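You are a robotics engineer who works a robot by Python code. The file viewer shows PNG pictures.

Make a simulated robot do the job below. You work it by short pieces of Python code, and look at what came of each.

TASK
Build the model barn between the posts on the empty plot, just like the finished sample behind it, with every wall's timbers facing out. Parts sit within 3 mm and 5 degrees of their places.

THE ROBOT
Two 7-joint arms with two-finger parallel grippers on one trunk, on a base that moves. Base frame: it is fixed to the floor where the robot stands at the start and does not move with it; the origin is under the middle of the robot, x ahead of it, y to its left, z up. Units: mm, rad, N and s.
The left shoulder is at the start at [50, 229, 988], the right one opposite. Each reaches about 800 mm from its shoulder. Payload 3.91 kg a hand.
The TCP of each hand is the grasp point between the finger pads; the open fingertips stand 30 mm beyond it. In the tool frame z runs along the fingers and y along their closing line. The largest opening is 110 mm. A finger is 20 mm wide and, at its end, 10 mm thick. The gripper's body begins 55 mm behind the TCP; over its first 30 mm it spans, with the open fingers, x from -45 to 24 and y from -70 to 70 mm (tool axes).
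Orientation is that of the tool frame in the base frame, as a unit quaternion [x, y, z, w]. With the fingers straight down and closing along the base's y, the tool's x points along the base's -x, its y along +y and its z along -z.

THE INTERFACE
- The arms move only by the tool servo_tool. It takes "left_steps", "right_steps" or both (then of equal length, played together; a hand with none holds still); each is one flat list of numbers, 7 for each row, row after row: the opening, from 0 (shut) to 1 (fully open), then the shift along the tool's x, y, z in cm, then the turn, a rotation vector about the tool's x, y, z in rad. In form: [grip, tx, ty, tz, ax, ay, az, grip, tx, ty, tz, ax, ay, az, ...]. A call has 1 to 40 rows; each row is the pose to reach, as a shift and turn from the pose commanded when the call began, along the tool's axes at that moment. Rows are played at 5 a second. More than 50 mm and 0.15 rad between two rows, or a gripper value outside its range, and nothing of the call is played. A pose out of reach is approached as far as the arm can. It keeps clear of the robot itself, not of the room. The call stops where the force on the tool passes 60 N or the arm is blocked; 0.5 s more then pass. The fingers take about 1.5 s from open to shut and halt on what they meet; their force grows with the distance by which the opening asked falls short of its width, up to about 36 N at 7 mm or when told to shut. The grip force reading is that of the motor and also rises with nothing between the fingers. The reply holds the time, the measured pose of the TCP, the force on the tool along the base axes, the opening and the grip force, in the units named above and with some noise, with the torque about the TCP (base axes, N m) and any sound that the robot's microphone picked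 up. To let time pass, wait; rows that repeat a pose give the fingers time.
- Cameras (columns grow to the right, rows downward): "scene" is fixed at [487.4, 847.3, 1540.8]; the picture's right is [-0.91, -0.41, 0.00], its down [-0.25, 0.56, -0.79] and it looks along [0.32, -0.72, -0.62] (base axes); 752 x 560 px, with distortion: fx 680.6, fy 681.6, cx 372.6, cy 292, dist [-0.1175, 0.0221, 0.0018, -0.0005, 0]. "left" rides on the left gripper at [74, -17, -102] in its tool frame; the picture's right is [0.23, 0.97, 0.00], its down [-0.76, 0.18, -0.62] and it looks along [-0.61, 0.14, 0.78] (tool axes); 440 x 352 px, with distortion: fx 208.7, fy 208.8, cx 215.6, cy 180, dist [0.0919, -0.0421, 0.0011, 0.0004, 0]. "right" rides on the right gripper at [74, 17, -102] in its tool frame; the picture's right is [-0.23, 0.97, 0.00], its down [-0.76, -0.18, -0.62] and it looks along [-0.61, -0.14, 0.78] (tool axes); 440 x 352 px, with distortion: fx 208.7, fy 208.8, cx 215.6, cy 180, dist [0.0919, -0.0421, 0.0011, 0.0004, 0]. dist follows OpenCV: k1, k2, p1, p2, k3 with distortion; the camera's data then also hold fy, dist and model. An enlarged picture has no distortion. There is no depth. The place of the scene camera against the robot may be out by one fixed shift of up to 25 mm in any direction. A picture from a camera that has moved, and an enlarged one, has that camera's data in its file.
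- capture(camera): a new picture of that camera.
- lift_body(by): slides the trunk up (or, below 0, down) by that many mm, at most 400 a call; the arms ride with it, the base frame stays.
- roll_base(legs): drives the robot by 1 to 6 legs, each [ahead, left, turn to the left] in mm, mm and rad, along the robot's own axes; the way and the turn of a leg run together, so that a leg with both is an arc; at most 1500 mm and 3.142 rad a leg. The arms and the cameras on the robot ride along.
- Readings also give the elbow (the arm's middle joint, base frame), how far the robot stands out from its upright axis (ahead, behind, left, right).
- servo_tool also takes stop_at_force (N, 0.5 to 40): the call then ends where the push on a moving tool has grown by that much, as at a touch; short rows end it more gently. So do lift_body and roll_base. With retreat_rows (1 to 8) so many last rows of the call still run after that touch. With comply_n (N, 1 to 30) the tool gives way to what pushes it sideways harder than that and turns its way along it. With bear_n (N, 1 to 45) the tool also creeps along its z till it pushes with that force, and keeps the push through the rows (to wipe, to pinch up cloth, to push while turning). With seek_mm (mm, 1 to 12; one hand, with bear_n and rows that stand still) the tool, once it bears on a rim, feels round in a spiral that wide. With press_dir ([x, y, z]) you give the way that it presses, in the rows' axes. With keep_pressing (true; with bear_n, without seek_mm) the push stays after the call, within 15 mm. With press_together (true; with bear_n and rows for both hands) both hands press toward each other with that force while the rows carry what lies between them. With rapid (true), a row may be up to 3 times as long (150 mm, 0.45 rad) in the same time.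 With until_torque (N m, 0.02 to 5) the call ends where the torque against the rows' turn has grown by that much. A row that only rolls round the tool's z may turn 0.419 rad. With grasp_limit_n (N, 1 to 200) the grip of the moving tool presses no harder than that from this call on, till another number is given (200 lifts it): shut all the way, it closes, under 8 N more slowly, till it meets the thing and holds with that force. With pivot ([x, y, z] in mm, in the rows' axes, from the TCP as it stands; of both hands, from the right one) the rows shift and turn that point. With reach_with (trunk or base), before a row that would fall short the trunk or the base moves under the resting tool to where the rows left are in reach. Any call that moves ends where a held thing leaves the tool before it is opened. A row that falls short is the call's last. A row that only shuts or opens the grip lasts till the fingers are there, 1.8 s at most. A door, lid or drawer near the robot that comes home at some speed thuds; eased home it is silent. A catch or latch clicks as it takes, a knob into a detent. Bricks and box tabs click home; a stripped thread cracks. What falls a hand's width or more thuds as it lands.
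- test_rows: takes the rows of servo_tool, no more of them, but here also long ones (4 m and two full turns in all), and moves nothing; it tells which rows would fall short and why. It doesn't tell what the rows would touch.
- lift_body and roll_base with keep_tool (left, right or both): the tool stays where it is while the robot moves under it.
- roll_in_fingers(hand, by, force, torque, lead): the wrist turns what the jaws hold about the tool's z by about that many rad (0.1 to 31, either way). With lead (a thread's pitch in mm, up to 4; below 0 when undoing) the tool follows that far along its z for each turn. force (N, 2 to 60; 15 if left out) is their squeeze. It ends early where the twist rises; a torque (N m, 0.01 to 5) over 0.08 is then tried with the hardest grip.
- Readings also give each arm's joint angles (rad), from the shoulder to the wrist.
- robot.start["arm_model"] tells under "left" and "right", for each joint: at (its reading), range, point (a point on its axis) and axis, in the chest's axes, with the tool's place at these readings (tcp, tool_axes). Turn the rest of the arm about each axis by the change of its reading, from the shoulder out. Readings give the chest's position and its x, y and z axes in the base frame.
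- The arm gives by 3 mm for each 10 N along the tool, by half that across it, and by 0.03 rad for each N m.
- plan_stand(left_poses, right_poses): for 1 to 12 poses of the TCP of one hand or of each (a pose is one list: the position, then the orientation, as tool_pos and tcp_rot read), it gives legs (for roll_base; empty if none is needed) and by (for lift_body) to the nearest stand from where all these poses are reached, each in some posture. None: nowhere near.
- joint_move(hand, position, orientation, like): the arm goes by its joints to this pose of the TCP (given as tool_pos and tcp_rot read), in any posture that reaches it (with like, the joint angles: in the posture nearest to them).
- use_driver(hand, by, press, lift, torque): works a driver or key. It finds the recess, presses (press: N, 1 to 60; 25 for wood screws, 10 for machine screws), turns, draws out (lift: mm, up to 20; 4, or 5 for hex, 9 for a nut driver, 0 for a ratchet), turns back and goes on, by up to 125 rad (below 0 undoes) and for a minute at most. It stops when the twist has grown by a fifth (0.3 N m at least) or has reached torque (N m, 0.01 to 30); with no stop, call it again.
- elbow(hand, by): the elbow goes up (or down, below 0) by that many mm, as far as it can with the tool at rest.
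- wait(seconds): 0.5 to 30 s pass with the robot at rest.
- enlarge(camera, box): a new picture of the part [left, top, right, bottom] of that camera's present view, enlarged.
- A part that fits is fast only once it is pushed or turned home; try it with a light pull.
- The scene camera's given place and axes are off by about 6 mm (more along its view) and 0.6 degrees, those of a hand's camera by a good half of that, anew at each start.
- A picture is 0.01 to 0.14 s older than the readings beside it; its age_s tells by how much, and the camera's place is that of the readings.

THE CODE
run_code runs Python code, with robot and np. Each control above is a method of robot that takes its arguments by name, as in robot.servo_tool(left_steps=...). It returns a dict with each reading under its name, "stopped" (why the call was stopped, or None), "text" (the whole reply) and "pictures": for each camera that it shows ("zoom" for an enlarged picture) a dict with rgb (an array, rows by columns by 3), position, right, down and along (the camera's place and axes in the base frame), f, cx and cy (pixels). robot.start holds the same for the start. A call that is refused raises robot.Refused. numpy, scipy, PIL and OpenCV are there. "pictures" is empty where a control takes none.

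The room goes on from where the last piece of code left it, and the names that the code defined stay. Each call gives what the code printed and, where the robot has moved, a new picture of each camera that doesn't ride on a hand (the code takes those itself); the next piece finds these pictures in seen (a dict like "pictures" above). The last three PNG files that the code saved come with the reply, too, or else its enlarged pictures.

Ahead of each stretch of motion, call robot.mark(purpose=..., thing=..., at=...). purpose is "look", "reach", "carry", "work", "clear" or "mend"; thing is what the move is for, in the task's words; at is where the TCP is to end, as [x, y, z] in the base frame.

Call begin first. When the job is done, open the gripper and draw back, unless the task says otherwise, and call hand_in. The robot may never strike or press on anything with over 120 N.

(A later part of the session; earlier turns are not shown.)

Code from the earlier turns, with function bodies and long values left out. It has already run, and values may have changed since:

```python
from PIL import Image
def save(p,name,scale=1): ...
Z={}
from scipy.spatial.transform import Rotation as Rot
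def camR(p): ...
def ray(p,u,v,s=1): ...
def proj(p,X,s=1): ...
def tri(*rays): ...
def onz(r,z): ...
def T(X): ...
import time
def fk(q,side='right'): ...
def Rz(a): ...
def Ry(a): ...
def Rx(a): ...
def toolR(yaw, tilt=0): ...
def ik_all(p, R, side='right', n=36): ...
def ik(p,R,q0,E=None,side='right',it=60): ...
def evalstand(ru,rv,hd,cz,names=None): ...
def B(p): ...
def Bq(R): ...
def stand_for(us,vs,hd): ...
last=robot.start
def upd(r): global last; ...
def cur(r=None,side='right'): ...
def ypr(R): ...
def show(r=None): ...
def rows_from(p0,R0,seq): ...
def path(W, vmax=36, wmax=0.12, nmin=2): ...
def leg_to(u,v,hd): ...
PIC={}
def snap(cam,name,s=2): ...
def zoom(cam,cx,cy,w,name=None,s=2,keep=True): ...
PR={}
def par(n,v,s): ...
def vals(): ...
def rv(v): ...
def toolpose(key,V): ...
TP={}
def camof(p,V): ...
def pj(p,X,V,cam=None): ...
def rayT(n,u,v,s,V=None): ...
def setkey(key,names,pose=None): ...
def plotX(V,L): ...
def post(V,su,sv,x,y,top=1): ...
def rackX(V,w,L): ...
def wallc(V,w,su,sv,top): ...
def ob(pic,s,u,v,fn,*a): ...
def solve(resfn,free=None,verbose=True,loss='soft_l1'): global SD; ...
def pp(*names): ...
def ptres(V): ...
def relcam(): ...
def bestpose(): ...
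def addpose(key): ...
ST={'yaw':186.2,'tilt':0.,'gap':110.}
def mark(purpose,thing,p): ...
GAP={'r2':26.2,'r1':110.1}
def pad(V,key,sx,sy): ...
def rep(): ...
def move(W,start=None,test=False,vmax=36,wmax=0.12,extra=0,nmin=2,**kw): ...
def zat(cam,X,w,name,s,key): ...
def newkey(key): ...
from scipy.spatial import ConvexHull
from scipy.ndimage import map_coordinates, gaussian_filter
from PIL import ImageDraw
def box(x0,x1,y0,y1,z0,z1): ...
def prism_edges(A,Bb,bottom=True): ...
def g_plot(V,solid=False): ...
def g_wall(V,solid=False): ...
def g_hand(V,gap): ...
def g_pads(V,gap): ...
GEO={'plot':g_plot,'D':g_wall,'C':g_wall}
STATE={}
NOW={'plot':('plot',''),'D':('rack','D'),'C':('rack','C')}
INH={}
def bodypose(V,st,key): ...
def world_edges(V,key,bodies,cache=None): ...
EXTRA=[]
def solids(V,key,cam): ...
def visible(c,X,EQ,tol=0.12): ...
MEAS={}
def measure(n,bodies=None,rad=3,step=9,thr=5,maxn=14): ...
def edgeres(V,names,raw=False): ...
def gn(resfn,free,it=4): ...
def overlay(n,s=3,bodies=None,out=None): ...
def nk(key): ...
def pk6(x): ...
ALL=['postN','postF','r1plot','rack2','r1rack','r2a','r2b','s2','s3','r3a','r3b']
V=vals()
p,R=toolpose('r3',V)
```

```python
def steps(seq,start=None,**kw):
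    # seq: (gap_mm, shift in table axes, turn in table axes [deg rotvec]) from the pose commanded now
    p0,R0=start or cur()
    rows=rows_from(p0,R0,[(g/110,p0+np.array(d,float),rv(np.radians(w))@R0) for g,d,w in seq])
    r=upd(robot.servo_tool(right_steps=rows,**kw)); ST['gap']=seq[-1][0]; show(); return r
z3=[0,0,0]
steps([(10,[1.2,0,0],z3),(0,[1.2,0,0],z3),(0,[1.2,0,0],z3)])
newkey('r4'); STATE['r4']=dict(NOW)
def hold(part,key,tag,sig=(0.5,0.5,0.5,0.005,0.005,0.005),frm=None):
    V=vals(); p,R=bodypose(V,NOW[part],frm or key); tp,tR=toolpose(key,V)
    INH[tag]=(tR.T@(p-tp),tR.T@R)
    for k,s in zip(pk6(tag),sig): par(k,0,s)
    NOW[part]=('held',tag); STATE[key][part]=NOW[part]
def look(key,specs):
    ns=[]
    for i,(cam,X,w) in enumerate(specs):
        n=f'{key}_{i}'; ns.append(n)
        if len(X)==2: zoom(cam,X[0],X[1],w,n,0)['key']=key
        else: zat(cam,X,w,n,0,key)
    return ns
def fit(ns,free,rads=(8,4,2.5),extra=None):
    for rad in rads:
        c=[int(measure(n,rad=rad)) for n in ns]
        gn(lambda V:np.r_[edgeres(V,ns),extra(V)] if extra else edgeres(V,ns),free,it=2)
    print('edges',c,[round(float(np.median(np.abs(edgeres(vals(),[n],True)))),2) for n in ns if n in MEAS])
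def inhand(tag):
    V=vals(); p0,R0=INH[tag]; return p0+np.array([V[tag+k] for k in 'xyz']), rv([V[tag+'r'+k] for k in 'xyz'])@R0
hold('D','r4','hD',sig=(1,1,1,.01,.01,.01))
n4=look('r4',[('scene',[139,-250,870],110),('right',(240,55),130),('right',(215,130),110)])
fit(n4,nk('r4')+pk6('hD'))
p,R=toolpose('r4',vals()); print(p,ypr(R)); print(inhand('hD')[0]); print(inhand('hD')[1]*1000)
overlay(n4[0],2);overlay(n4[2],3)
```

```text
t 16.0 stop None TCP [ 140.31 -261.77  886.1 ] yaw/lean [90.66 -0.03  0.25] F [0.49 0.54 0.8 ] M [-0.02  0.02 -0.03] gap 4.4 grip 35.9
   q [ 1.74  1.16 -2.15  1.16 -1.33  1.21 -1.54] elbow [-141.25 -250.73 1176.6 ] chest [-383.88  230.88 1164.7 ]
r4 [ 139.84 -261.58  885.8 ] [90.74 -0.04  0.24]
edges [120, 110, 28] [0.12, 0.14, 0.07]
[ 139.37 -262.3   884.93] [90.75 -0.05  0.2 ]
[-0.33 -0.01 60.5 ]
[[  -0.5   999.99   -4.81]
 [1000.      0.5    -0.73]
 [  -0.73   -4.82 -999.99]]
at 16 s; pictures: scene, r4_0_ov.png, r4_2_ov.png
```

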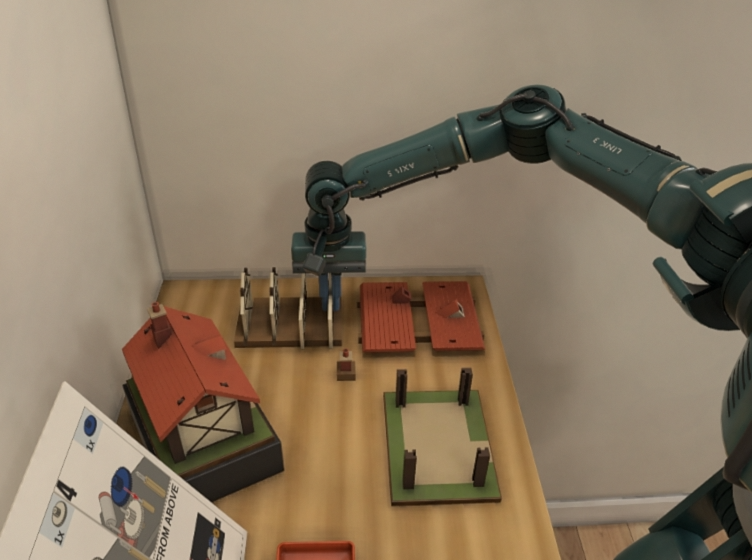

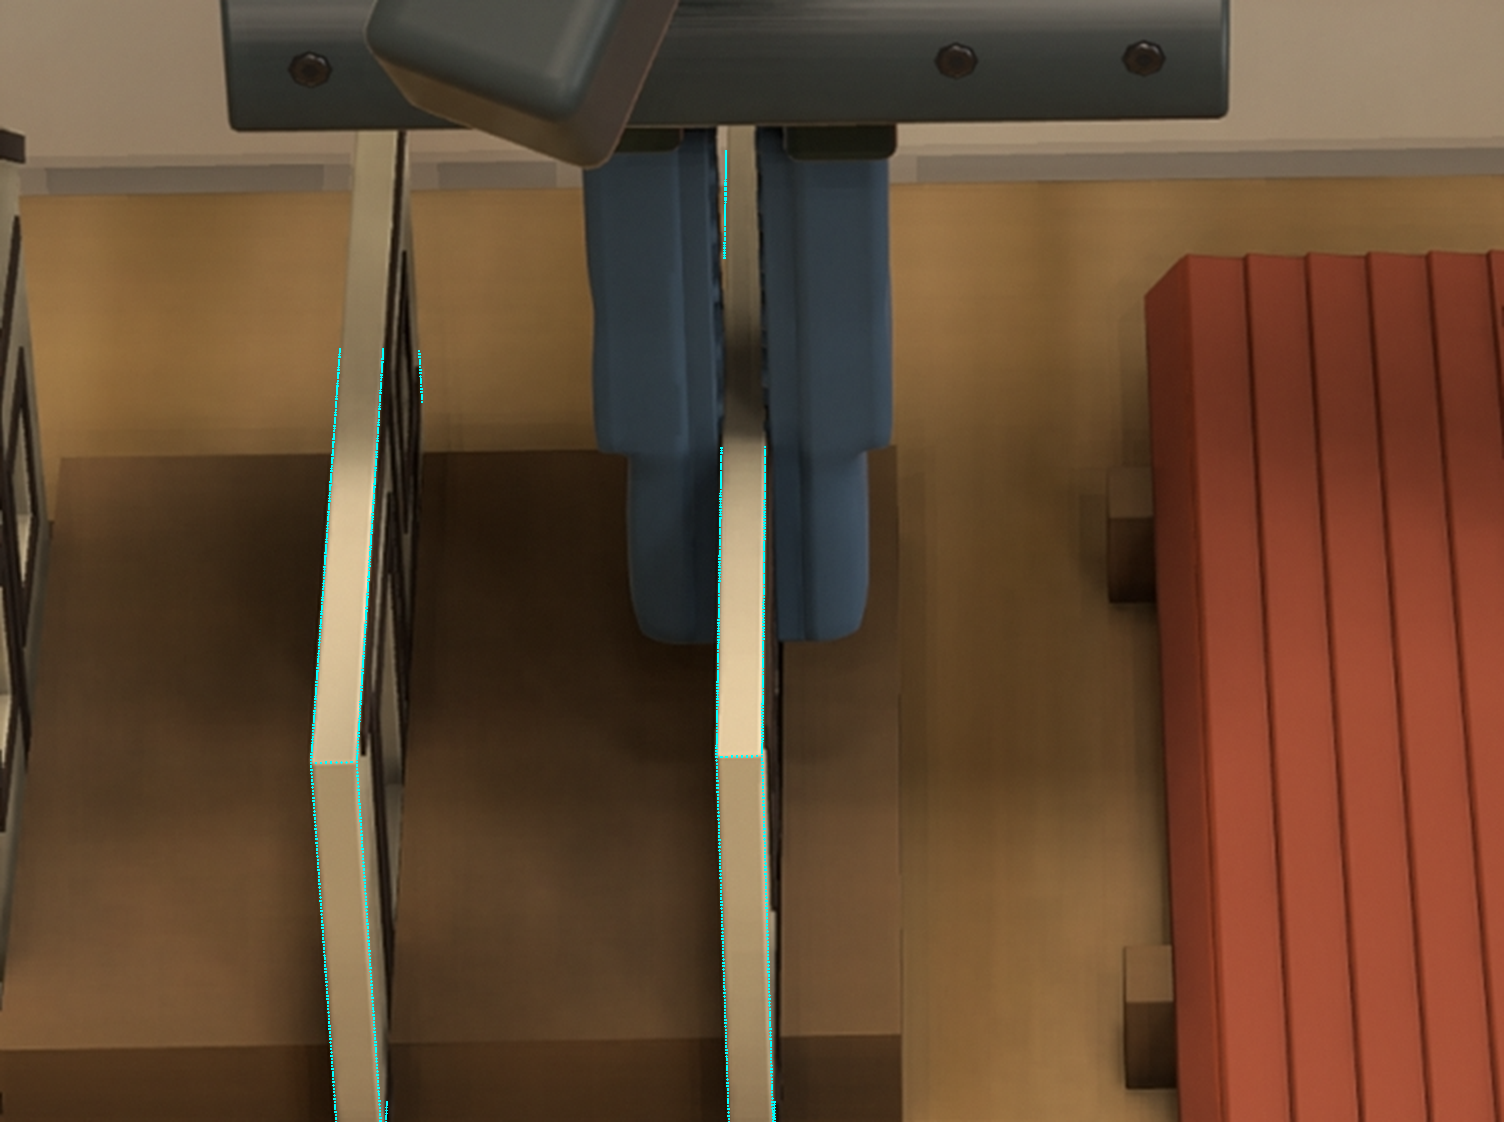

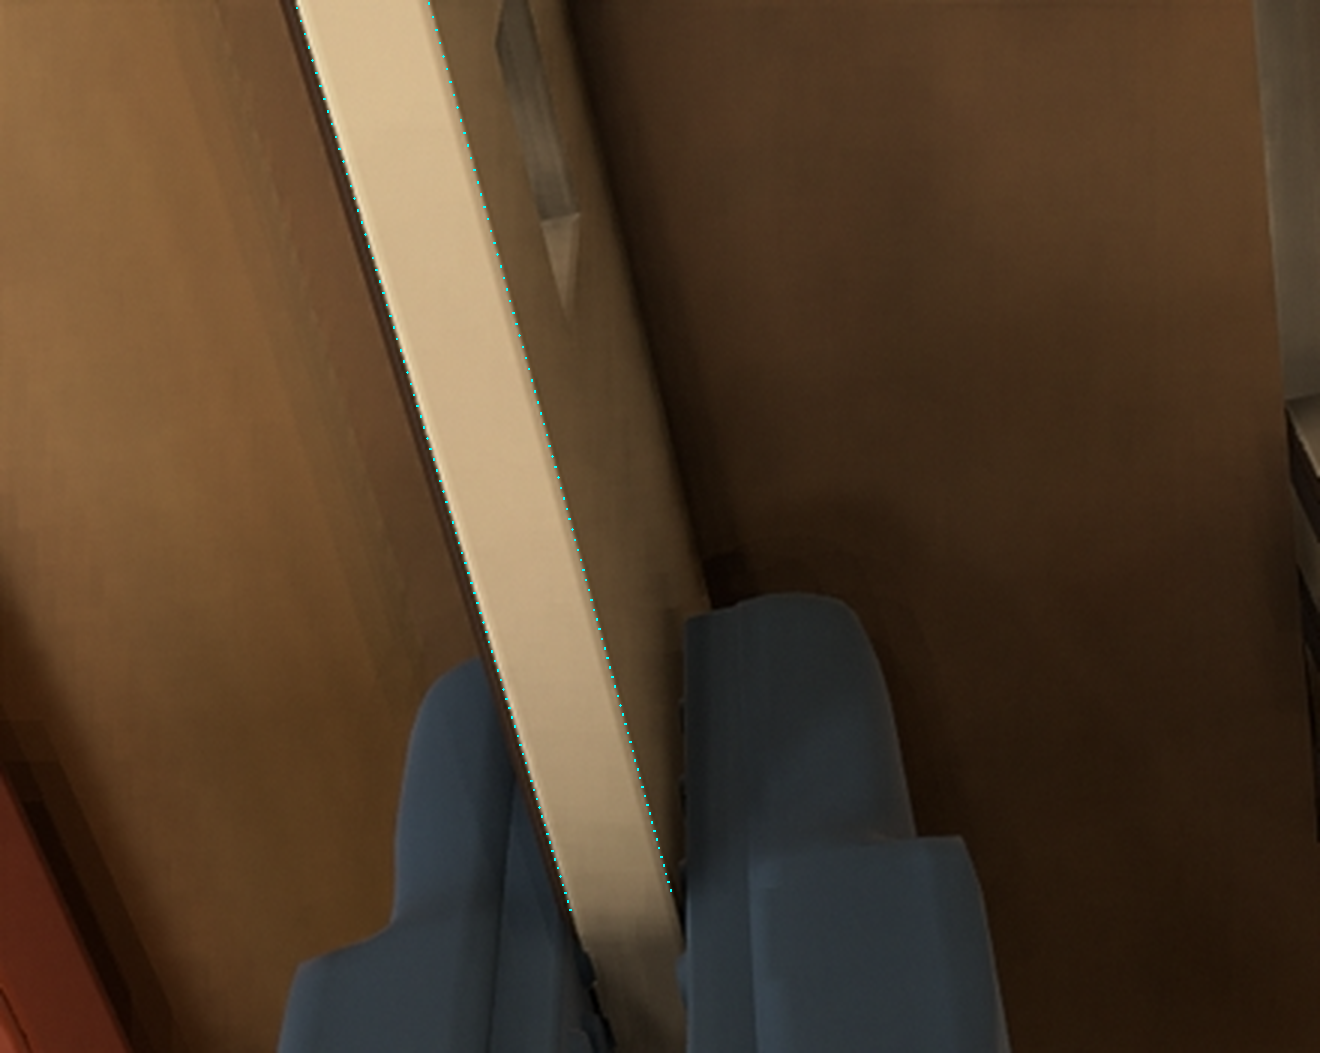

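```python
def move(W,start=None,Rend=None,test=False,vmax=36,wmax=0.135,extra=0,nmin=2,**kw):
    p0,R0=start or bestpose()
    X=path([[*p0,ST['yaw'],ST['tilt'],ST['gap']]]+[list(w) for w in W],vmax,wmax,nmin)
    e0=Rot.from_matrix(R0@toolR(ST['yaw'],ST['tilt']).T).as_rotvec()
    e1=np.zeros(3) if Rend is None else Rot.from_matrix(Rend@toolR(X[-1][3],X[-1][4]).T).as_rotvec()
    n=len(X); seq=[(x[5]/110,x[:3],rv(e0+(e1-e0)*(i+1)/n)@toolR(x[3],x[4])) for i,x in enumerate(X)]
    seq+=seq[-1:]*extra
    rows=rows_from(p0,R0,seq)
    t=robot.test_rows(right_steps=rows)['text']; print(len(seq),'rows:',t)
    if test or not t.startswith('every row'): return None
    r=upd(robot.servo_tool(right_steps=rows,**kw)); ST.update(yaw=X[-1][3],tilt=X[-1][4],gap=X[-1][5]); show(); return r
def place_pose(part,dz=0):
    V=vals(); L,y={'D':([V['a'],0],180),'C':([-V['a'],0],0),'A':([0,V['b']],-90),'B':([0,-V['b']],90)}[part]
    return plotX(V,[*L,dz])[0],Rz(V['pyaw']+y)
def tool_for(part,pose):
    ip,iR=inhand(NOW[part][1]); R=pose[1]@iR.T; return pose[0]-R@ip,R
pt,Rt=tool_for('D',place_pose('D',67)); print(pt,ypr(Rt))
p,R=toolpose('r4',vals())
mark('carry','back wall with three windows',tool_for('D',place_pose('D',0))[0])
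move([[p[0],p[1],925,90.7,0,0],[133,-248,968,82,0,0],[85,-125,980,0,0,0],[pt[0]+2,pt[1]-6,970,-83,0,0],[*pt,-89.3,0,0]],start=(p,R),Rend=Rt,vmax=30,extra=0)
newkey('r5'); STATE['r5']=dict(NOW)
snap('right','r5',3); PIC['r5'].update(cam='right',key='r5')
```

```text
[ 35.94  -4.26 956.23] [-89.3   -0.04  -0.28]
28 rows: right hand would fall short: row 28 (row 28: joint 7 at its end (1 is at the shoulder); short by 1.0 mm and 0.681 rad; another posture of the arm reaches the last pose; with reach_with the robot looks for a place from which the rows are in reach)
r5 [ 139.84 -261.58  885.8 ] [90.74 -0.04  0.24]
at 16 s; pictures: scene, r5.png
```

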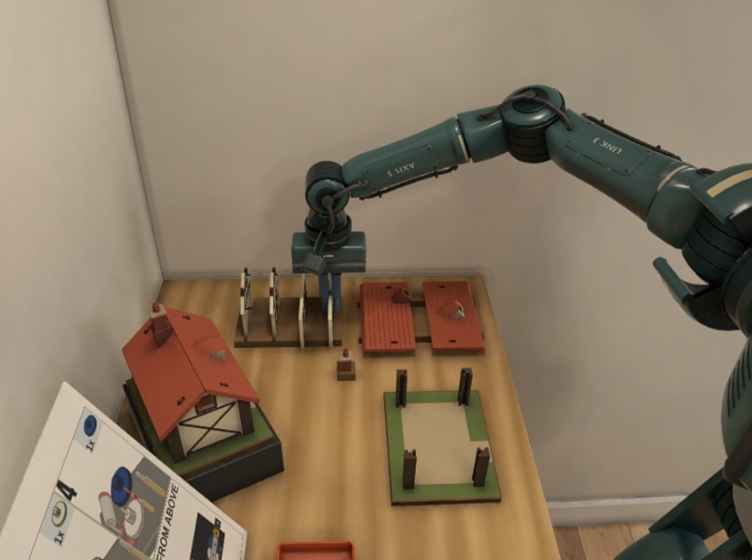

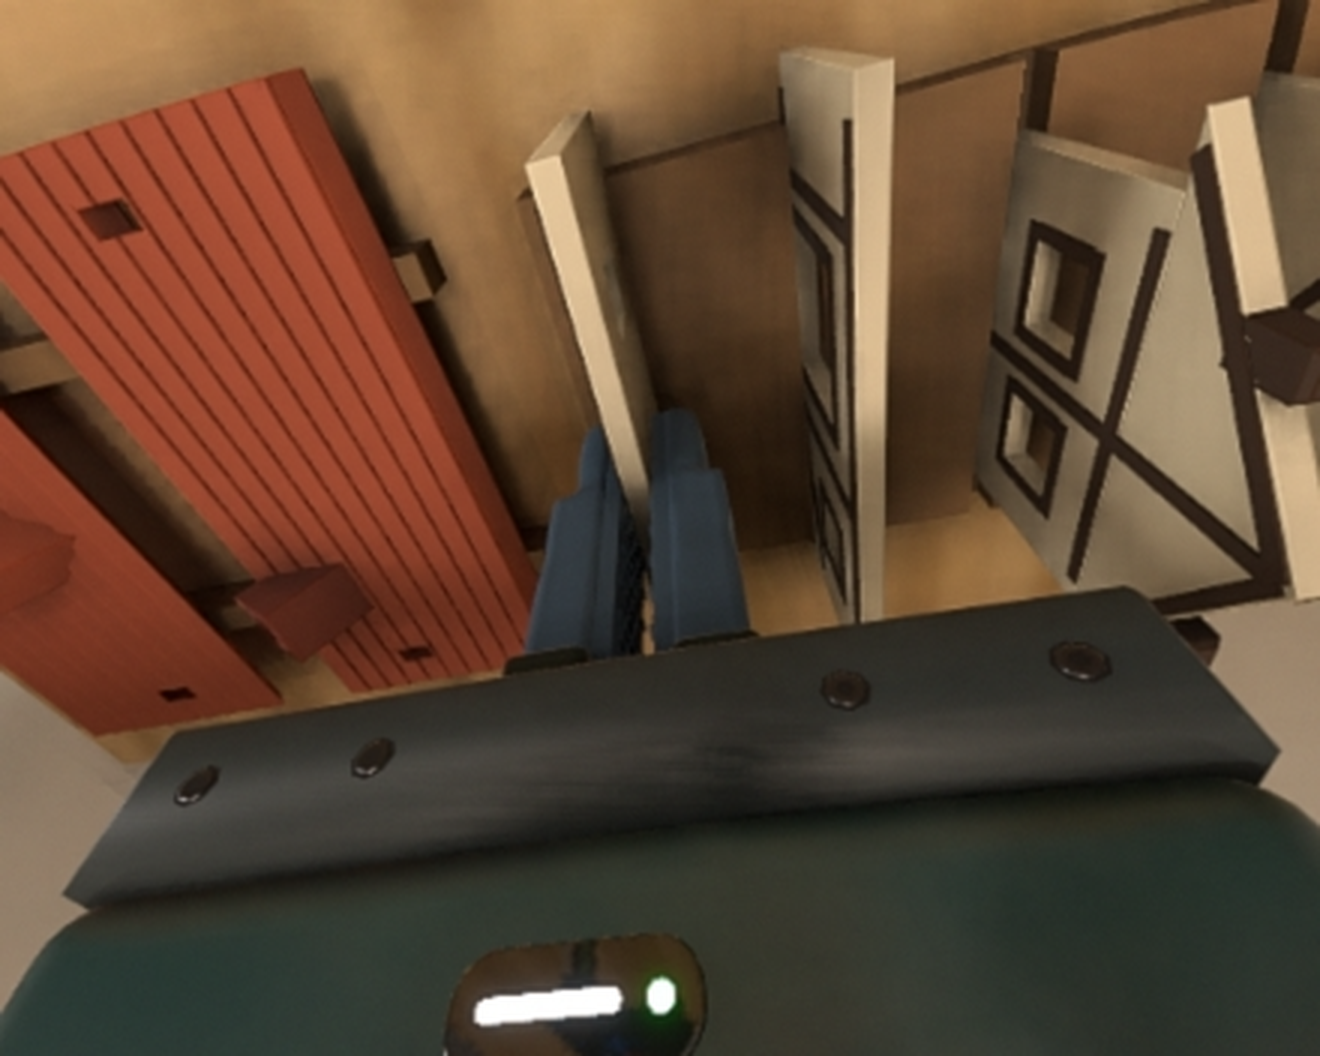

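```python
def rows_from(p0,R0,seq):
    out=[];prev=np.zeros(3)
    for g,p,R in seq:
        w=Rot.from_matrix(R0.T@R).as_rotvec(); a=np.linalg.norm(w)
        if a>1e-6:
            w2=w*(a-2*np.pi)/a
            if np.linalg.norm(w2-prev)<np.linalg.norm(w-prev): w=w2
        prev=w
        out+=[float(np.clip(g,0,1))]+list(map(float,R0.T@(np.array(p)-p0)/10))+list(map(float,w))
    return out
p,R=toolpose('r4',vals())
r=move([[p[0],p[1],925,90.7,0,0],[133,-248,968,82,0,0],[85,-125,980,0,0,0],[pt[0]+2,pt[1]-6,970,-83,0,0],[*pt,-89.3,0,0]],start=(p,R),Rend=Rt,vmax=30,extra=0)
if r:
    newkey('r5'); STATE['r5']=dict(NOW)
    snap('right','r5',3); PIC['r5'].update(cam='right',key='r5')
```

```text
28 rows: every row is in reach
t 22.0 stop None TCP [ 36.96  -4.42 956.4 ] yaw/lean [-89.34  -0.14  -0.63] F [-0.05  0.36 -0.2 ] M [ 0.01 -0.03  0.  ] gap 4.4 grip 35.9
   q [ 1.99  1.09 -2.15  2.06 -1.49  1.29  2.58] elbow [-135.45 -244.54 1224.6 ] chest [-385.26  229.66 1170.4 ]
r5 [ 36.72  -4.14 955.45] [-89.42  -0.12  -0.58]
at 22 s; pictures: scene, r5.png
```

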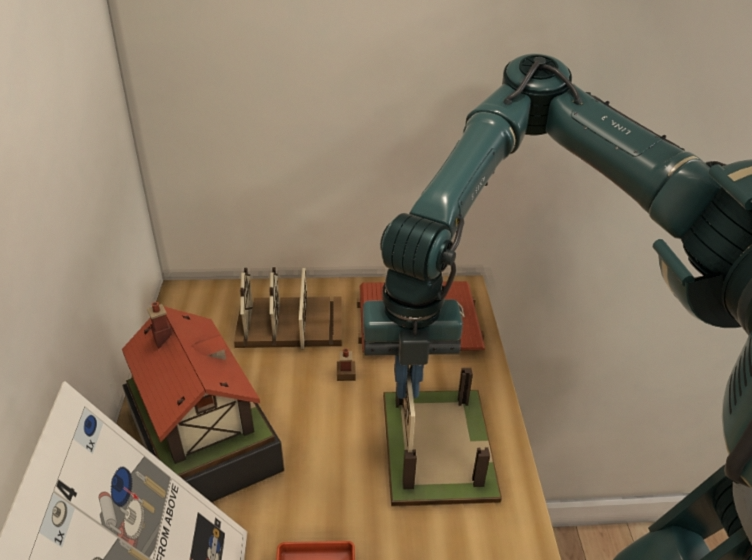

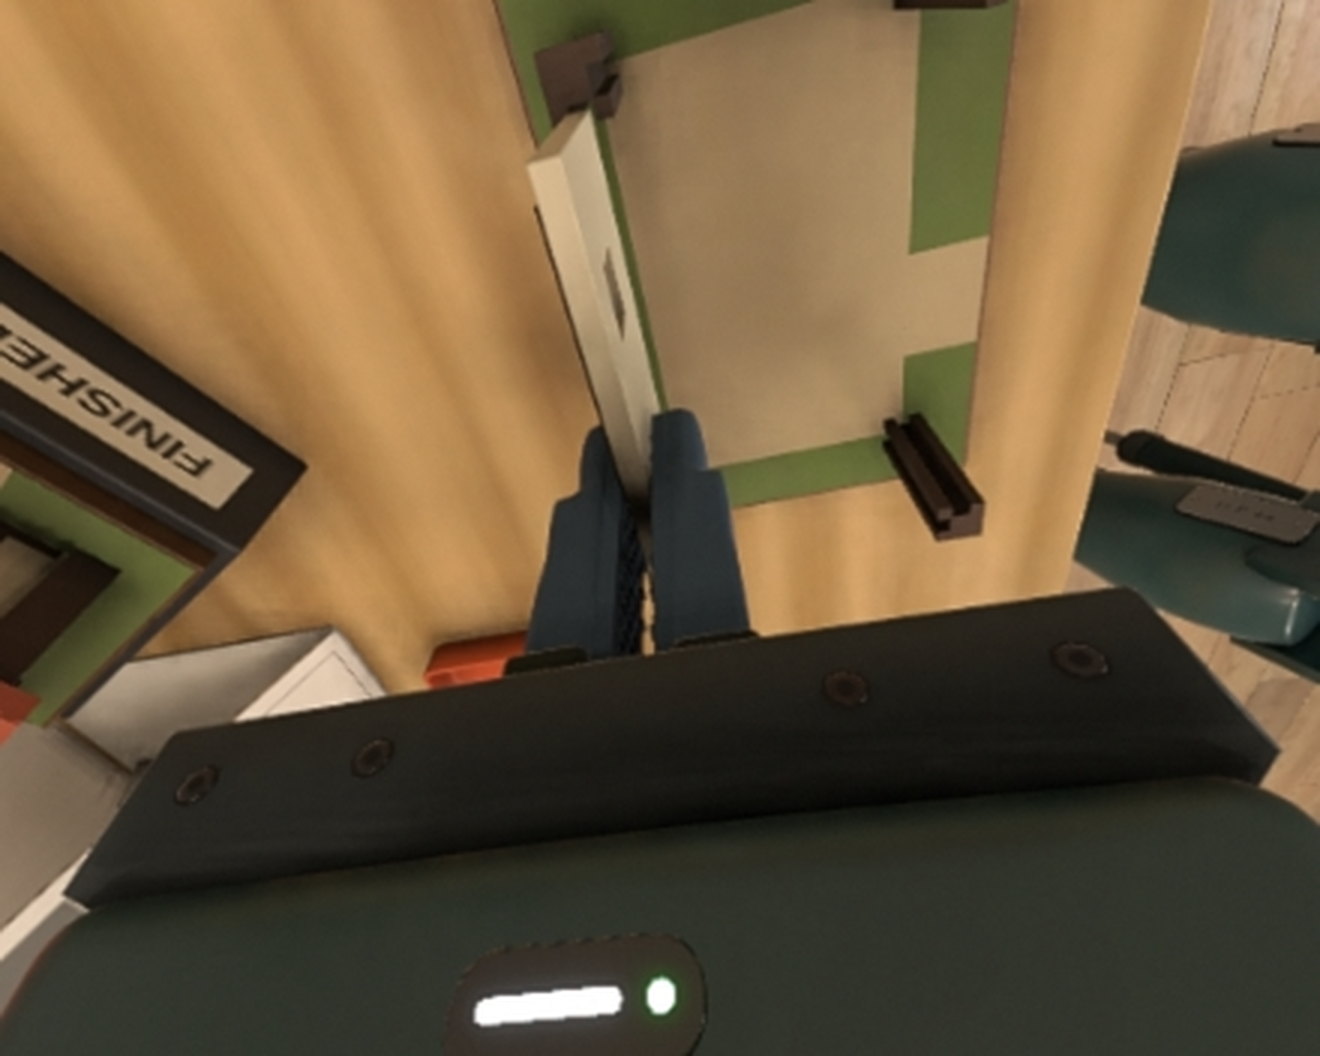

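```python
def rel(part,key):
    V=vals(); p,R=bodypose(V,STATE[key][part],key); pp_,Rp=place_pose(part)
    d=Rz(V['pyaw']).T@(p-pp_); w=np.degrees(Rz(V['pyaw']).T@Rot.from_matrix(R@Rp.T).as_rotvec())
    l=V['wl'] if part in 'CD' else V.get('gl',41.7)
    ends=[Rz(V['pyaw']).T@(p+R@[0,s*l,0]-pp_-Rp@[0,s*l,0]) for s in (1,-1)]
    print(part,'offset',d,'turn deg',w,'ends',ends[0],ends[1]); return d,w
n5=look('r5',[('scene',[36,45,900],110),('scene',[0,-30,900],124),('right',(195,40),80),('right',(215,110),110),('right',(290,125),150)])
fit(n5,nk('r5')+pk6('hD'),rads=(10,5,2.5)); rel('D','r5')
ALL+=n4+n5
GLOB=[k for k in PR]
gn(lambda V:np.r_[edgeres(V,ALL),ptres(V)*0.6],list(PR)); rep()
fit(n5,nk('r5')+pk6('hD'),rads=(2.5,)); rel('D','r5')
p,R=toolpose('r5',vals()); print(p,ypr(R)); print(inhand('hD')[0]); print(inhand('hD')[1]*1000)
overlay(n5[0],2);overlay(n5[2],3); save(PIC[n5[2]],'raw.png',3)
```

```text
edges [251, 278, 209, 64, 161] [0.21, 0.15, 0.22, 0.11, 0.13]
D offset [ 0.08  0.74 66.34] turn deg [ 0.24 -0.02  0.09] ends [ 0.19  0.74 66.06] [-0.02  0.74 66.62]
scx=-2.03±0.91  scy=-1.25±0.80  scz=9.64±0.94  scrx=-0.0059±0.0003  scry=0.0125±0.0002  scrz=0.0007±0.0012
hcx=2.35±0.19  hcy=0.29±0.13  hcz=-1.40±0.60  hcrx=-0.0007±0.0006  hcry=0.0042±0.0006  hcrz=-0.0029±0.0012
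pu=-8.66±0.31  pv=-4.21±0.29  pz=828.34±0.65  pyaw=0.61±0.07  a=45.09±0.05  b=70.14±0.07  h=7.00±0.01  g=2.83±0.01  H=62.05±0.08
wt=2.53±0.00  wl=66.81±0.08  wh=60.06±0.10  rz=824.67±0.65  fx=9.62±0.08  fy0=0.93±0.07  fz=30.32±0.57
Du=139.20±0.30  Dv=-262.72±0.33  Dyaw=0.61±0.07  Dlean=0.03±0.03  Cu=184.33±0.31  Cv=-262.26±0.35  Cyaw=0.63±0.07  Clean=-0.00±0.03
edges [251, 280, 209, 64, 161] [0.19, 0.15, 0.23, 0.07, 0.13]
D offset [ 0.05  0.77 66.79] turn deg [0.22 0.01 0.08] ends [ 0.14  0.77 66.53] [-0.04  0.77 67.05]
[ 36.41  -3.97 955.78] [-89.25  -0.07  -0.53]
[-0.46  0.01 60.65]
[[  -1.1   999.99   -5.31]
 [1000.      1.09   -1.4 ]
 [  -1.4    -5.31 -999.98]]
at 22 s; pictures: r5_0_ov.png, r5_2_ov.png, raw.png
```

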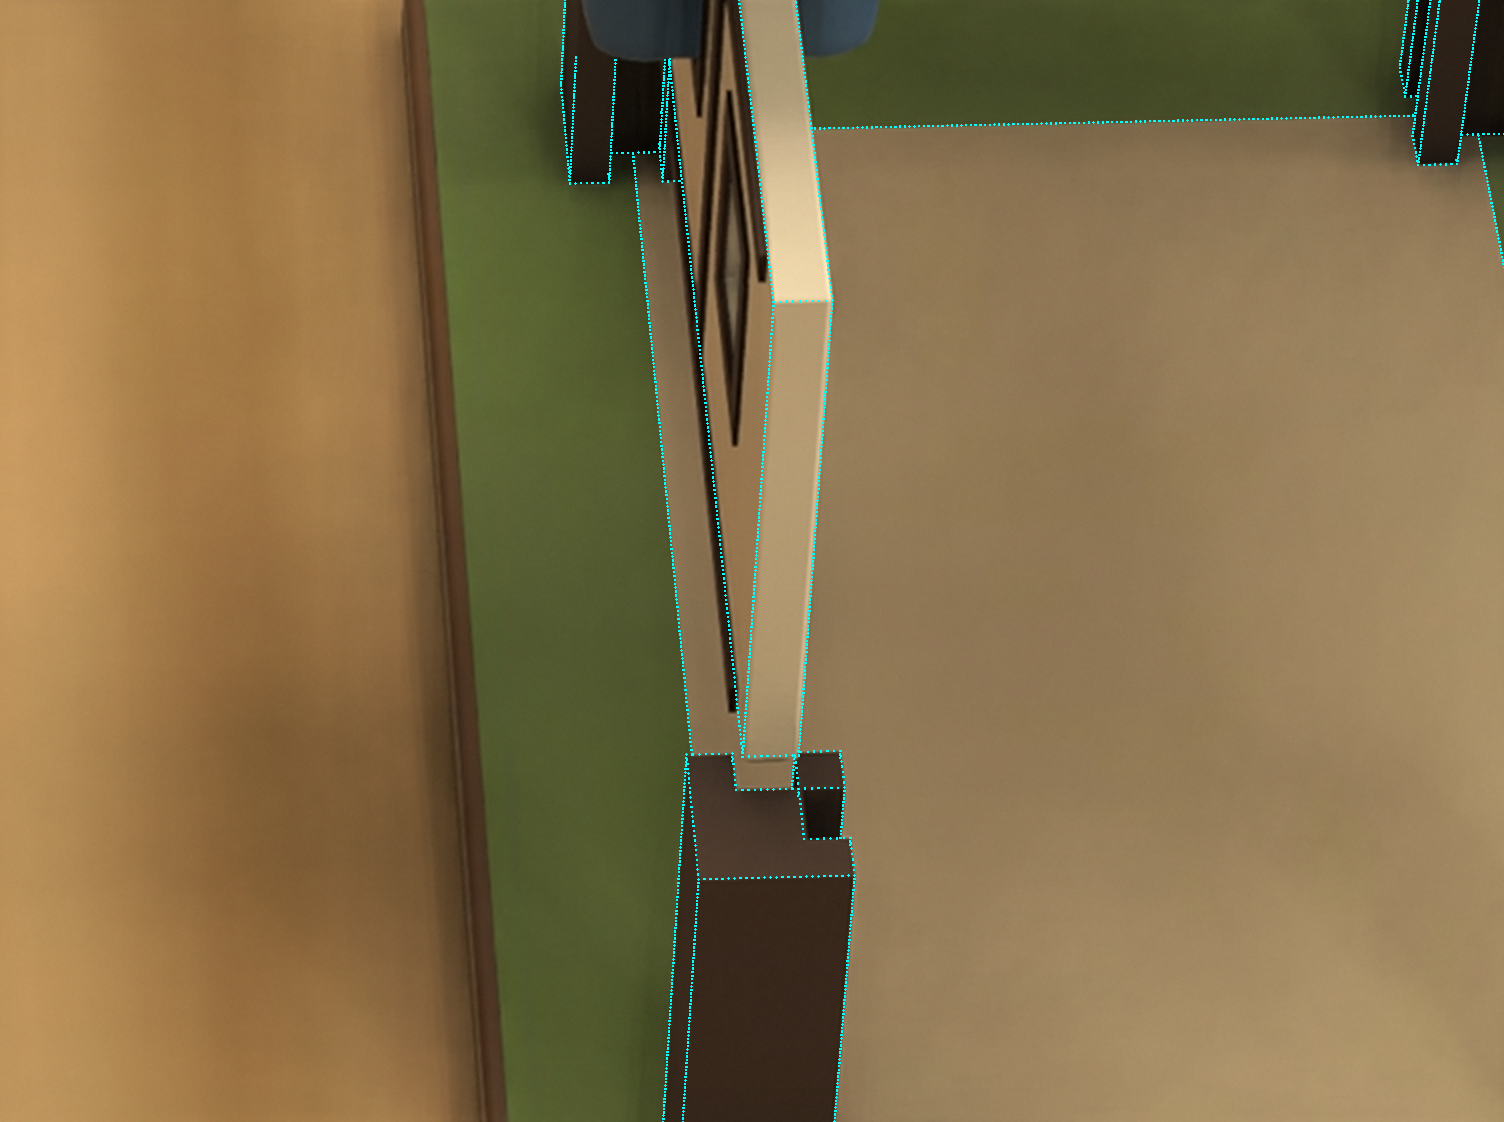

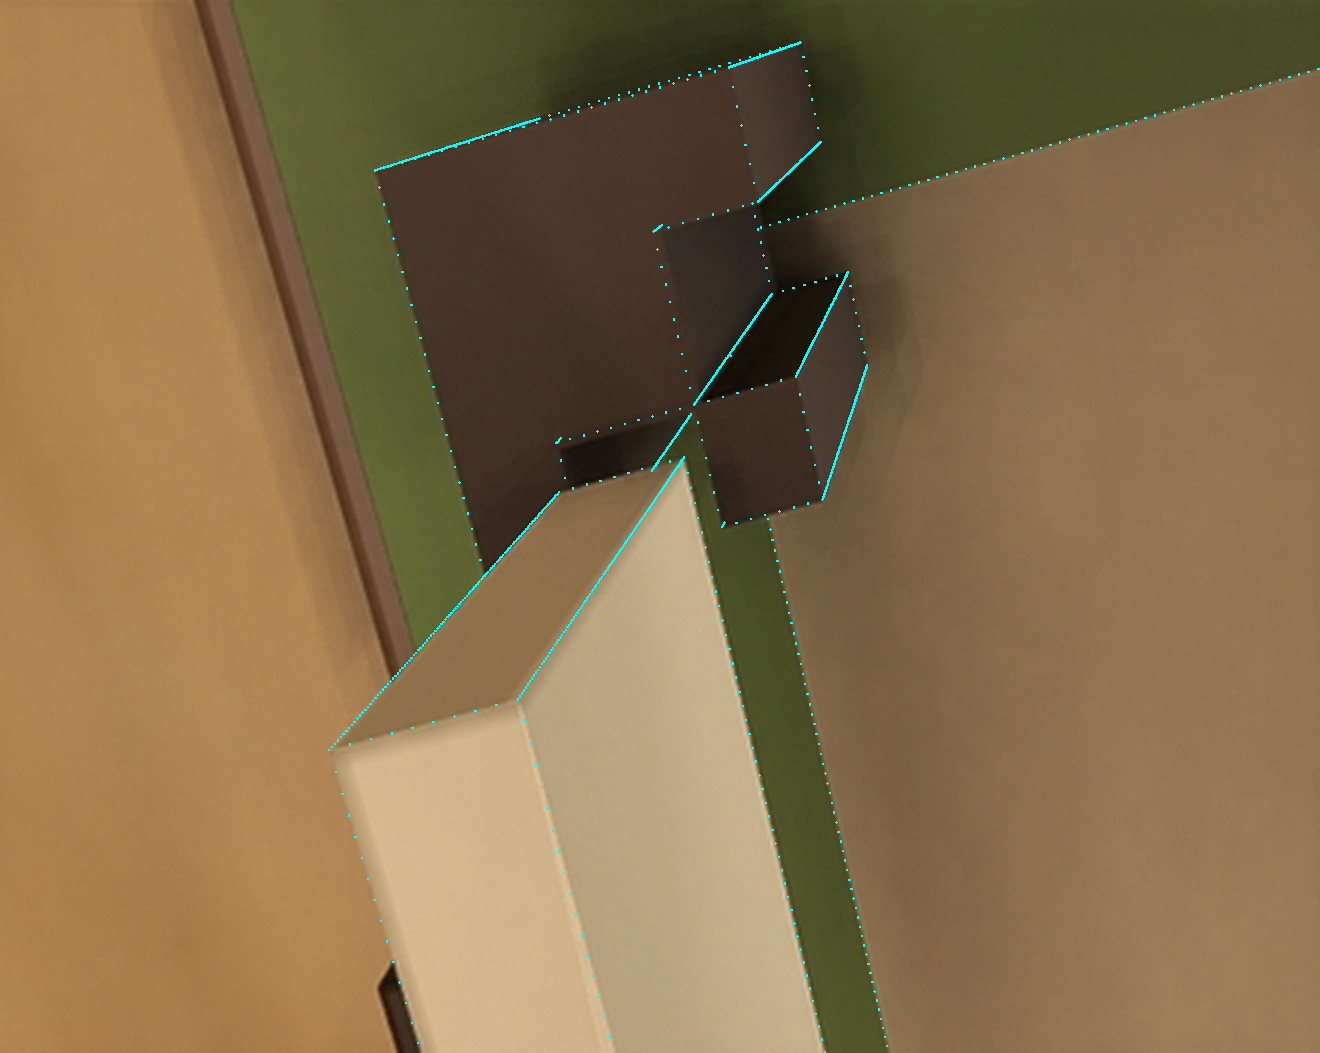

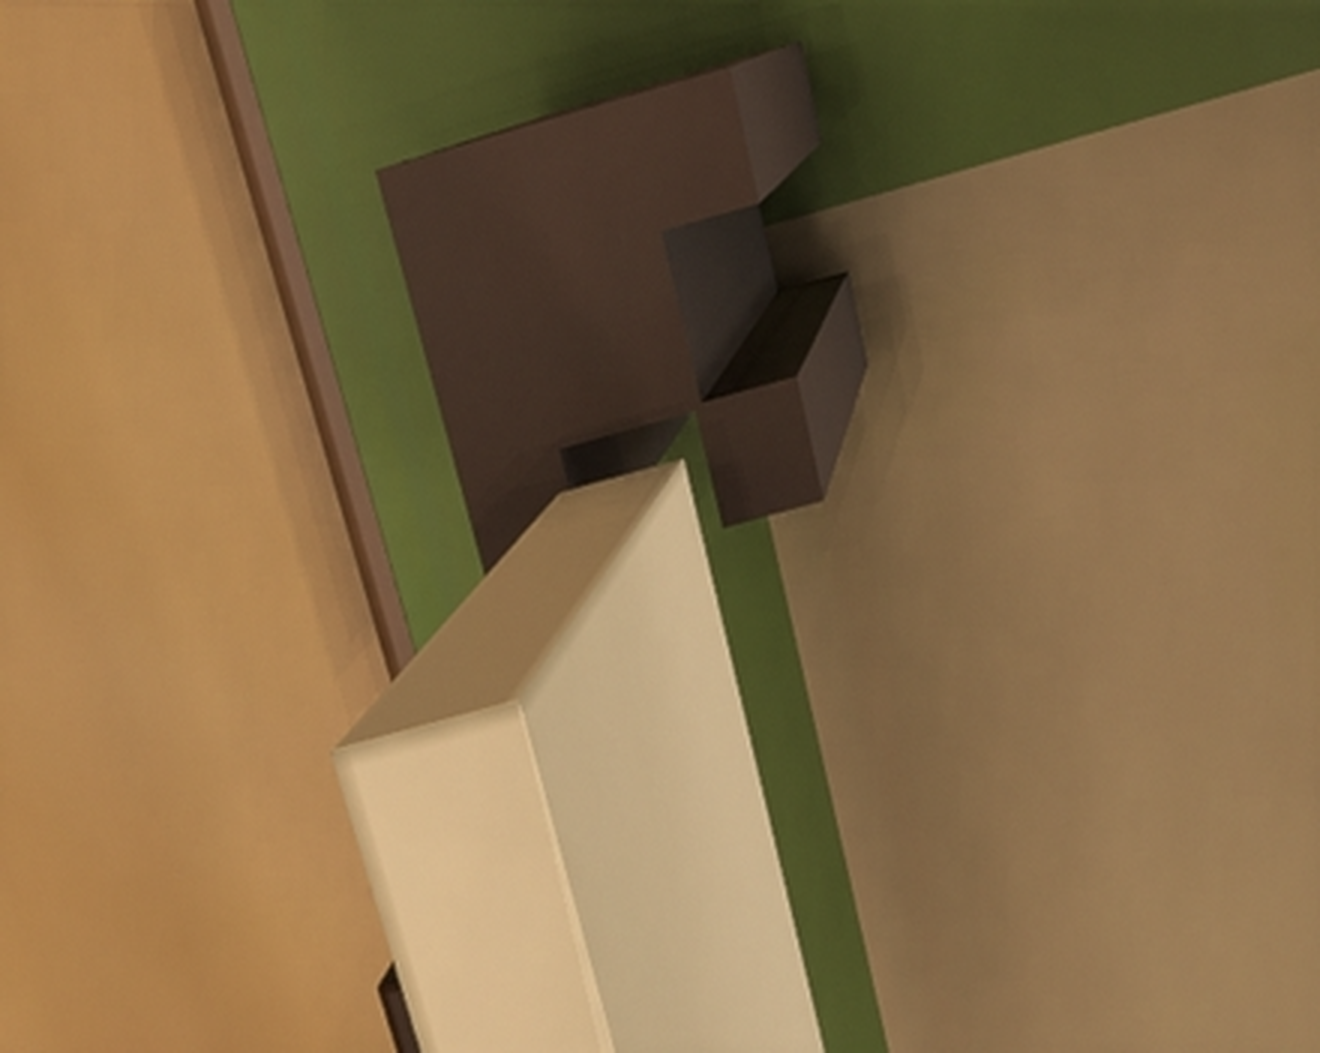

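```python
par('gd',3.0,0.5)
def g_plot(V,solid=False):
    a,b,h,g,H,d=[V[k] for k in ['a','b','h','g','H','gd']]; E=[];S=[]
    ol=np.array([(h,h),(-h,h),(-h,g),(-d,g),(-d,-g),(-h,-g),(-h,-h),(-g,-h),(-g,-d),(g,-d),(g,-h),(h,-h)])
    for su in (1,-1):
        for sv in (1,-1):
            m=np.array([su,sv,1])
            if solid:
                for bx in [box(a-d,a+h,b-d,b+h,0,H),box(a-h,a+h,b+g,b+h,0,H),box(a+g,a+h,b-h,b+h,0,H),box(a-h,a-g,b-h,b-g,0,H)]: S.append(bx*m)
            else:
                A=np.c_[ol+[a,b],np.zeros(len(ol))]*m; E+=prism_edges(A,A+[0,0,H])
    if solid: return S
    fa,fb,p0,p1,ga,gb=[V[k] for k in ('fa','fb','p0','p1','ga','gb')]
    fl=[(-ga,p0),(-fa,p0),(-fa,-fb),(fa,-fb),(fa,fb),(-fa,fb),(-fa,p1),(-ga,p1)]
    E+=[[(*fl[i],0),(*fl[i+1],0)] for i in range(7)]
    return np.array(E,float)
GEO['plot']=g_plot
for it in range(2):
    [measure(n,rad=2.5) for n in ALL]; gn(lambda V:np.r_[edgeres(V,ALL),ptres(V)*0.5],list(PR))
rep(); pp('gd'); rel('D','r5')
def goto_body(part,key,pose,n=3,**kw):
    p0,R0=toolpose(key,vals()); pt,Rt=tool_for(part,pose); d=pt-p0; w=np.degrees(Rot.from_matrix(Rt@R0.T).as_rotvec()); print('delta',d,w)
    seq=[(0,[d[0]*min(1,(i+1)/max(1,n-1)),d[1]*min(1,(i+1)/max(1,n-1)),d[2]*(i+1)/n],w*min(1,(i+1)/max(1,n-1))) for i in range(n)]
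    return steps(seq,start=(p0,R0),**kw)
goto_body('D','r5',place_pose('D',63.2),n=2)
def check(part,key,specs,rads=(6,3,2.5)):
    newkey(key); STATE[key]=dict(NOW); ns=look(key,specs); tag=NOW[part][1]
    fit(ns,nk(key),rads=rads); rel(part,key); p,R=toolpose(key,vals()); print('tool',p,ypr(R)); return ns
specD=[('scene',[36,45,890],110),('right',(195,40),80),('right',(290,125),150)]
n6=check('D','r6',specD)
save(PIC[n6[1]],'raw.png',2)
```

```text
scx=-2.11±0.94  scy=-1.39±0.81  scz=9.62±0.95  scrx=-0.0058±0.0004  scry=0.0125±0.0002  scrz=0.0009±0.0012
hcx=2.32±0.20  hcy=0.28±0.13  hcz=-1.32±0.60  hcrx=-0.0007±0.0006  hcry=0.0042±0.0006  hcrz=-0.0029±0.0012
pu=-8.68±0.32  pv=-4.21±0.29  pz=828.36±0.66  pyaw=0.61±0.07  a=45.08±0.05  b=70.16±0.08  h=7.00±0.01  g=2.80±0.01  H=62.03±0.08
wt=2.53±0.00  wl=66.83±0.08  wh=59.98±0.10  rz=824.67±0.66  fx=9.62±0.10  fy0=0.92±0.08  fz=30.35±0.57
Du=139.21±0.30  Dv=-262.76±0.33  Dyaw=0.62±0.07  Dlean=0.03±0.03  Cu=184.33±0.32  Cv=-262.29±0.35  Cyaw=0.64±0.07  Clean=-0.01±0.03
gd=3.07±0.02
D offset [ 0.03  0.79 66.88] turn deg [0.23 0.03 0.08] ends [ 0.13  0.79 66.62] [-0.06  0.79 67.15]
delta [-0.06 -0.55 -3.68] [-0.23 -0.03 -0.08]
t 22.9 stop None TCP [ 37.27  -3.57 953.5 ] yaw/lean [-89.34  -0.16   0.04] F [ 0.05 -0.58 -0.4 ] M [-0.02  0.01  0.01] gap 4.4 grip 36.4
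   q [ 1.99  1.08 -2.16  2.06 -1.5   1.29  2.58] elbow [-133.34 -240.45 1224.3 ] chest [-385.3   229.79 1170.4 ]
r6 [ 36.93  -4.43 953.35] [-89.37  -0.12  -0.06]
edges [218, 201, 164] [0.25, 0.18, 0.11]
D offset [ 0.71 -0.23 63.98] turn deg [-0.2   0.05 -0.21] ends [ 0.46 -0.23 64.21] [ 0.96 -0.23 63.75]
tool [ 37.07  -4.57 952.93] [-89.54  -0.06  -0.11]
at 23 s; pictures: scene, raw.png
```

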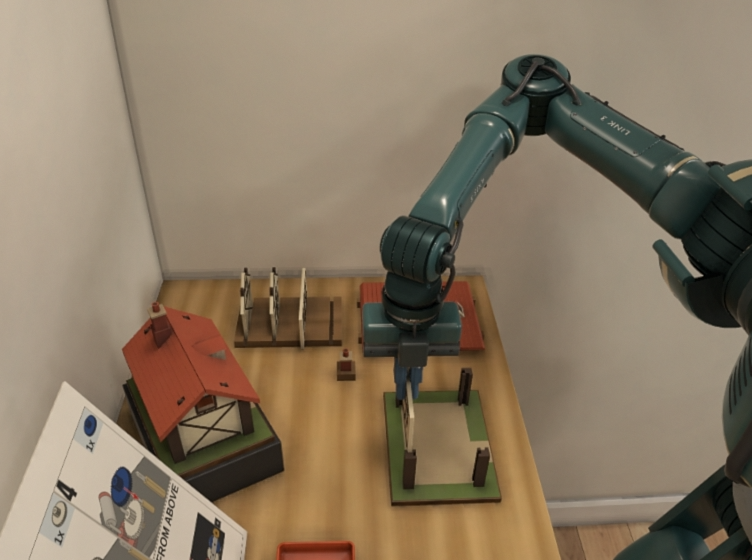

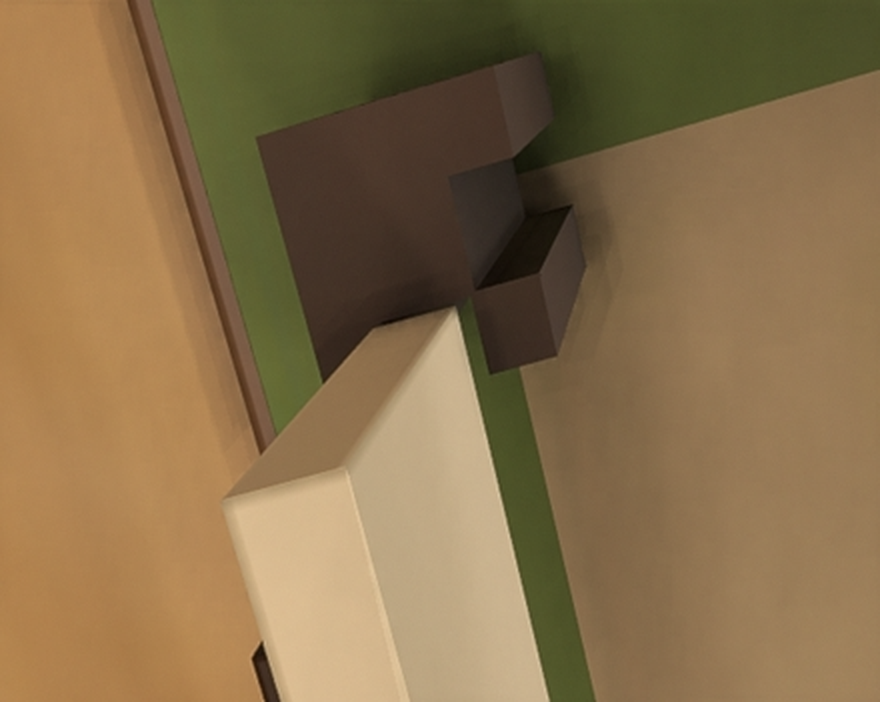

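```python
def descend(part,key,zs,gain=(1,1,0.7),force=3,bias=(0,0),ncorr=1):
    # zs: heights of the part's foot over its place; sideways error is taken out in the first row(s)
    p0,R0=toolpose(key,vals()); V=vals(); pb,Rb=bodypose(V,STATE[key][part],key); pq,Rq=place_pose(part)
    w=Rot.from_matrix(Rq@Rb.T).as_rotvec()*gain[2]; Rn=rv(w)@Rb
    seq=[]
    for i,z in enumerate(zs):
        f=min(1,(i+1)/ncorr)
        tgt=pb+(pq-pb+[bias[0],bias[1],0])*[gain[0]*f,gain[1]*f,0]; tgt[2]=pq[2]+z
        pt,Rt=tool_for(part,(tgt,rv(w*f)@Rb)); seq.append((0,pt-p0,np.degrees(w*f)))
    print('first',seq[ncorr-1][1],seq[ncorr-1][2],'rows',len(seq))
    return steps(seq,start=(p0,R0),stop_at_force=force)
zs=[63.4,62.8,62.1,61.4,60.7,59.9,58.9,57.4,55,51.5,47,42,37,32,27,22,17,12,8,5,3,1.8,0.9,0.2]
r=descend('D','r6',zs,gain=(0.9,0.7,0.6)); print(r['text'][-600:])
n7=check('D','r7',specD); save(PIC[n7[1]],'raw.png',2); overlay(n7[0],2)
```

```text
first [-0.67  0.03 -0.58] [ 0.12 -0.03  0.13] rows 24
t 28.1 stop stopped in row 23 (right hand): the force on the tool changed by as much as was asked; the commanded pose now lies on the row's line, as far along as the tool got TCP [ 37.66  -2.98 891.8 ] yaw/lean [-89.34  -0.45  -0.15] F [ 0.49  0.09 -0.2 ] M [ 0.02  0.   -0.02] gap 4.4 grip 36.2
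   q [ 1.83  1.06 -2.17  2.03 -1.63  1.17  2.61] elbow [-118.45 -236.37 1197.2 ] chest [-384.86  230.24 1166.7 ]
   ! stopped in row 23 (right hand): the force on the tool changed by as much as was asked; the commanded pose now lies on the row's line, as far along as the tool got
_force: 36.2
right_joint angles: [1.826, 1.061, -2.171, 2.032, -1.632, 1.173, 2.613]
right_elbow: [649.1, -0.3, 1197.2]
right joints allow a turn about the tool's z of: [0.349, -5.585]
trunk travel left (down, up): [-386.0, 117.0]
robot x, y, heading: [204.5, 301.4, 0.562]
stands out: [451.0, 295.0, 583.0, 563.0]
chest position: [205.1, 302.3, 1166.7]
chest axes: [[0.8457, 0.5336, 0.0001], [-0.5336, 0.8457, 0.0], [-0.0001, 0.0, 1.0]]
stopped in row 23 (right hand): the force on the tool changed by as much as was asked; the commanded pose now lies on the row's line, as far along as the tool got
r7 [ 36.89  -3.62 891.94] [-89.32  -0.42  -0.19]
edges [147, 208, 87] [0.22, 0.25, 0.12]
D offset [ 0.18 -0.31  2.18] turn deg [-0.03 -0.26 -0.04] ends [ 0.14 -0.31  2.22] [ 0.22 -0.31  2.14]
tool [ 36.23  -4.84 891.13] [-89.37  -0.36  -0.28]
at 28 s; pictures: scene, raw.png, r7_0_ov.png
```

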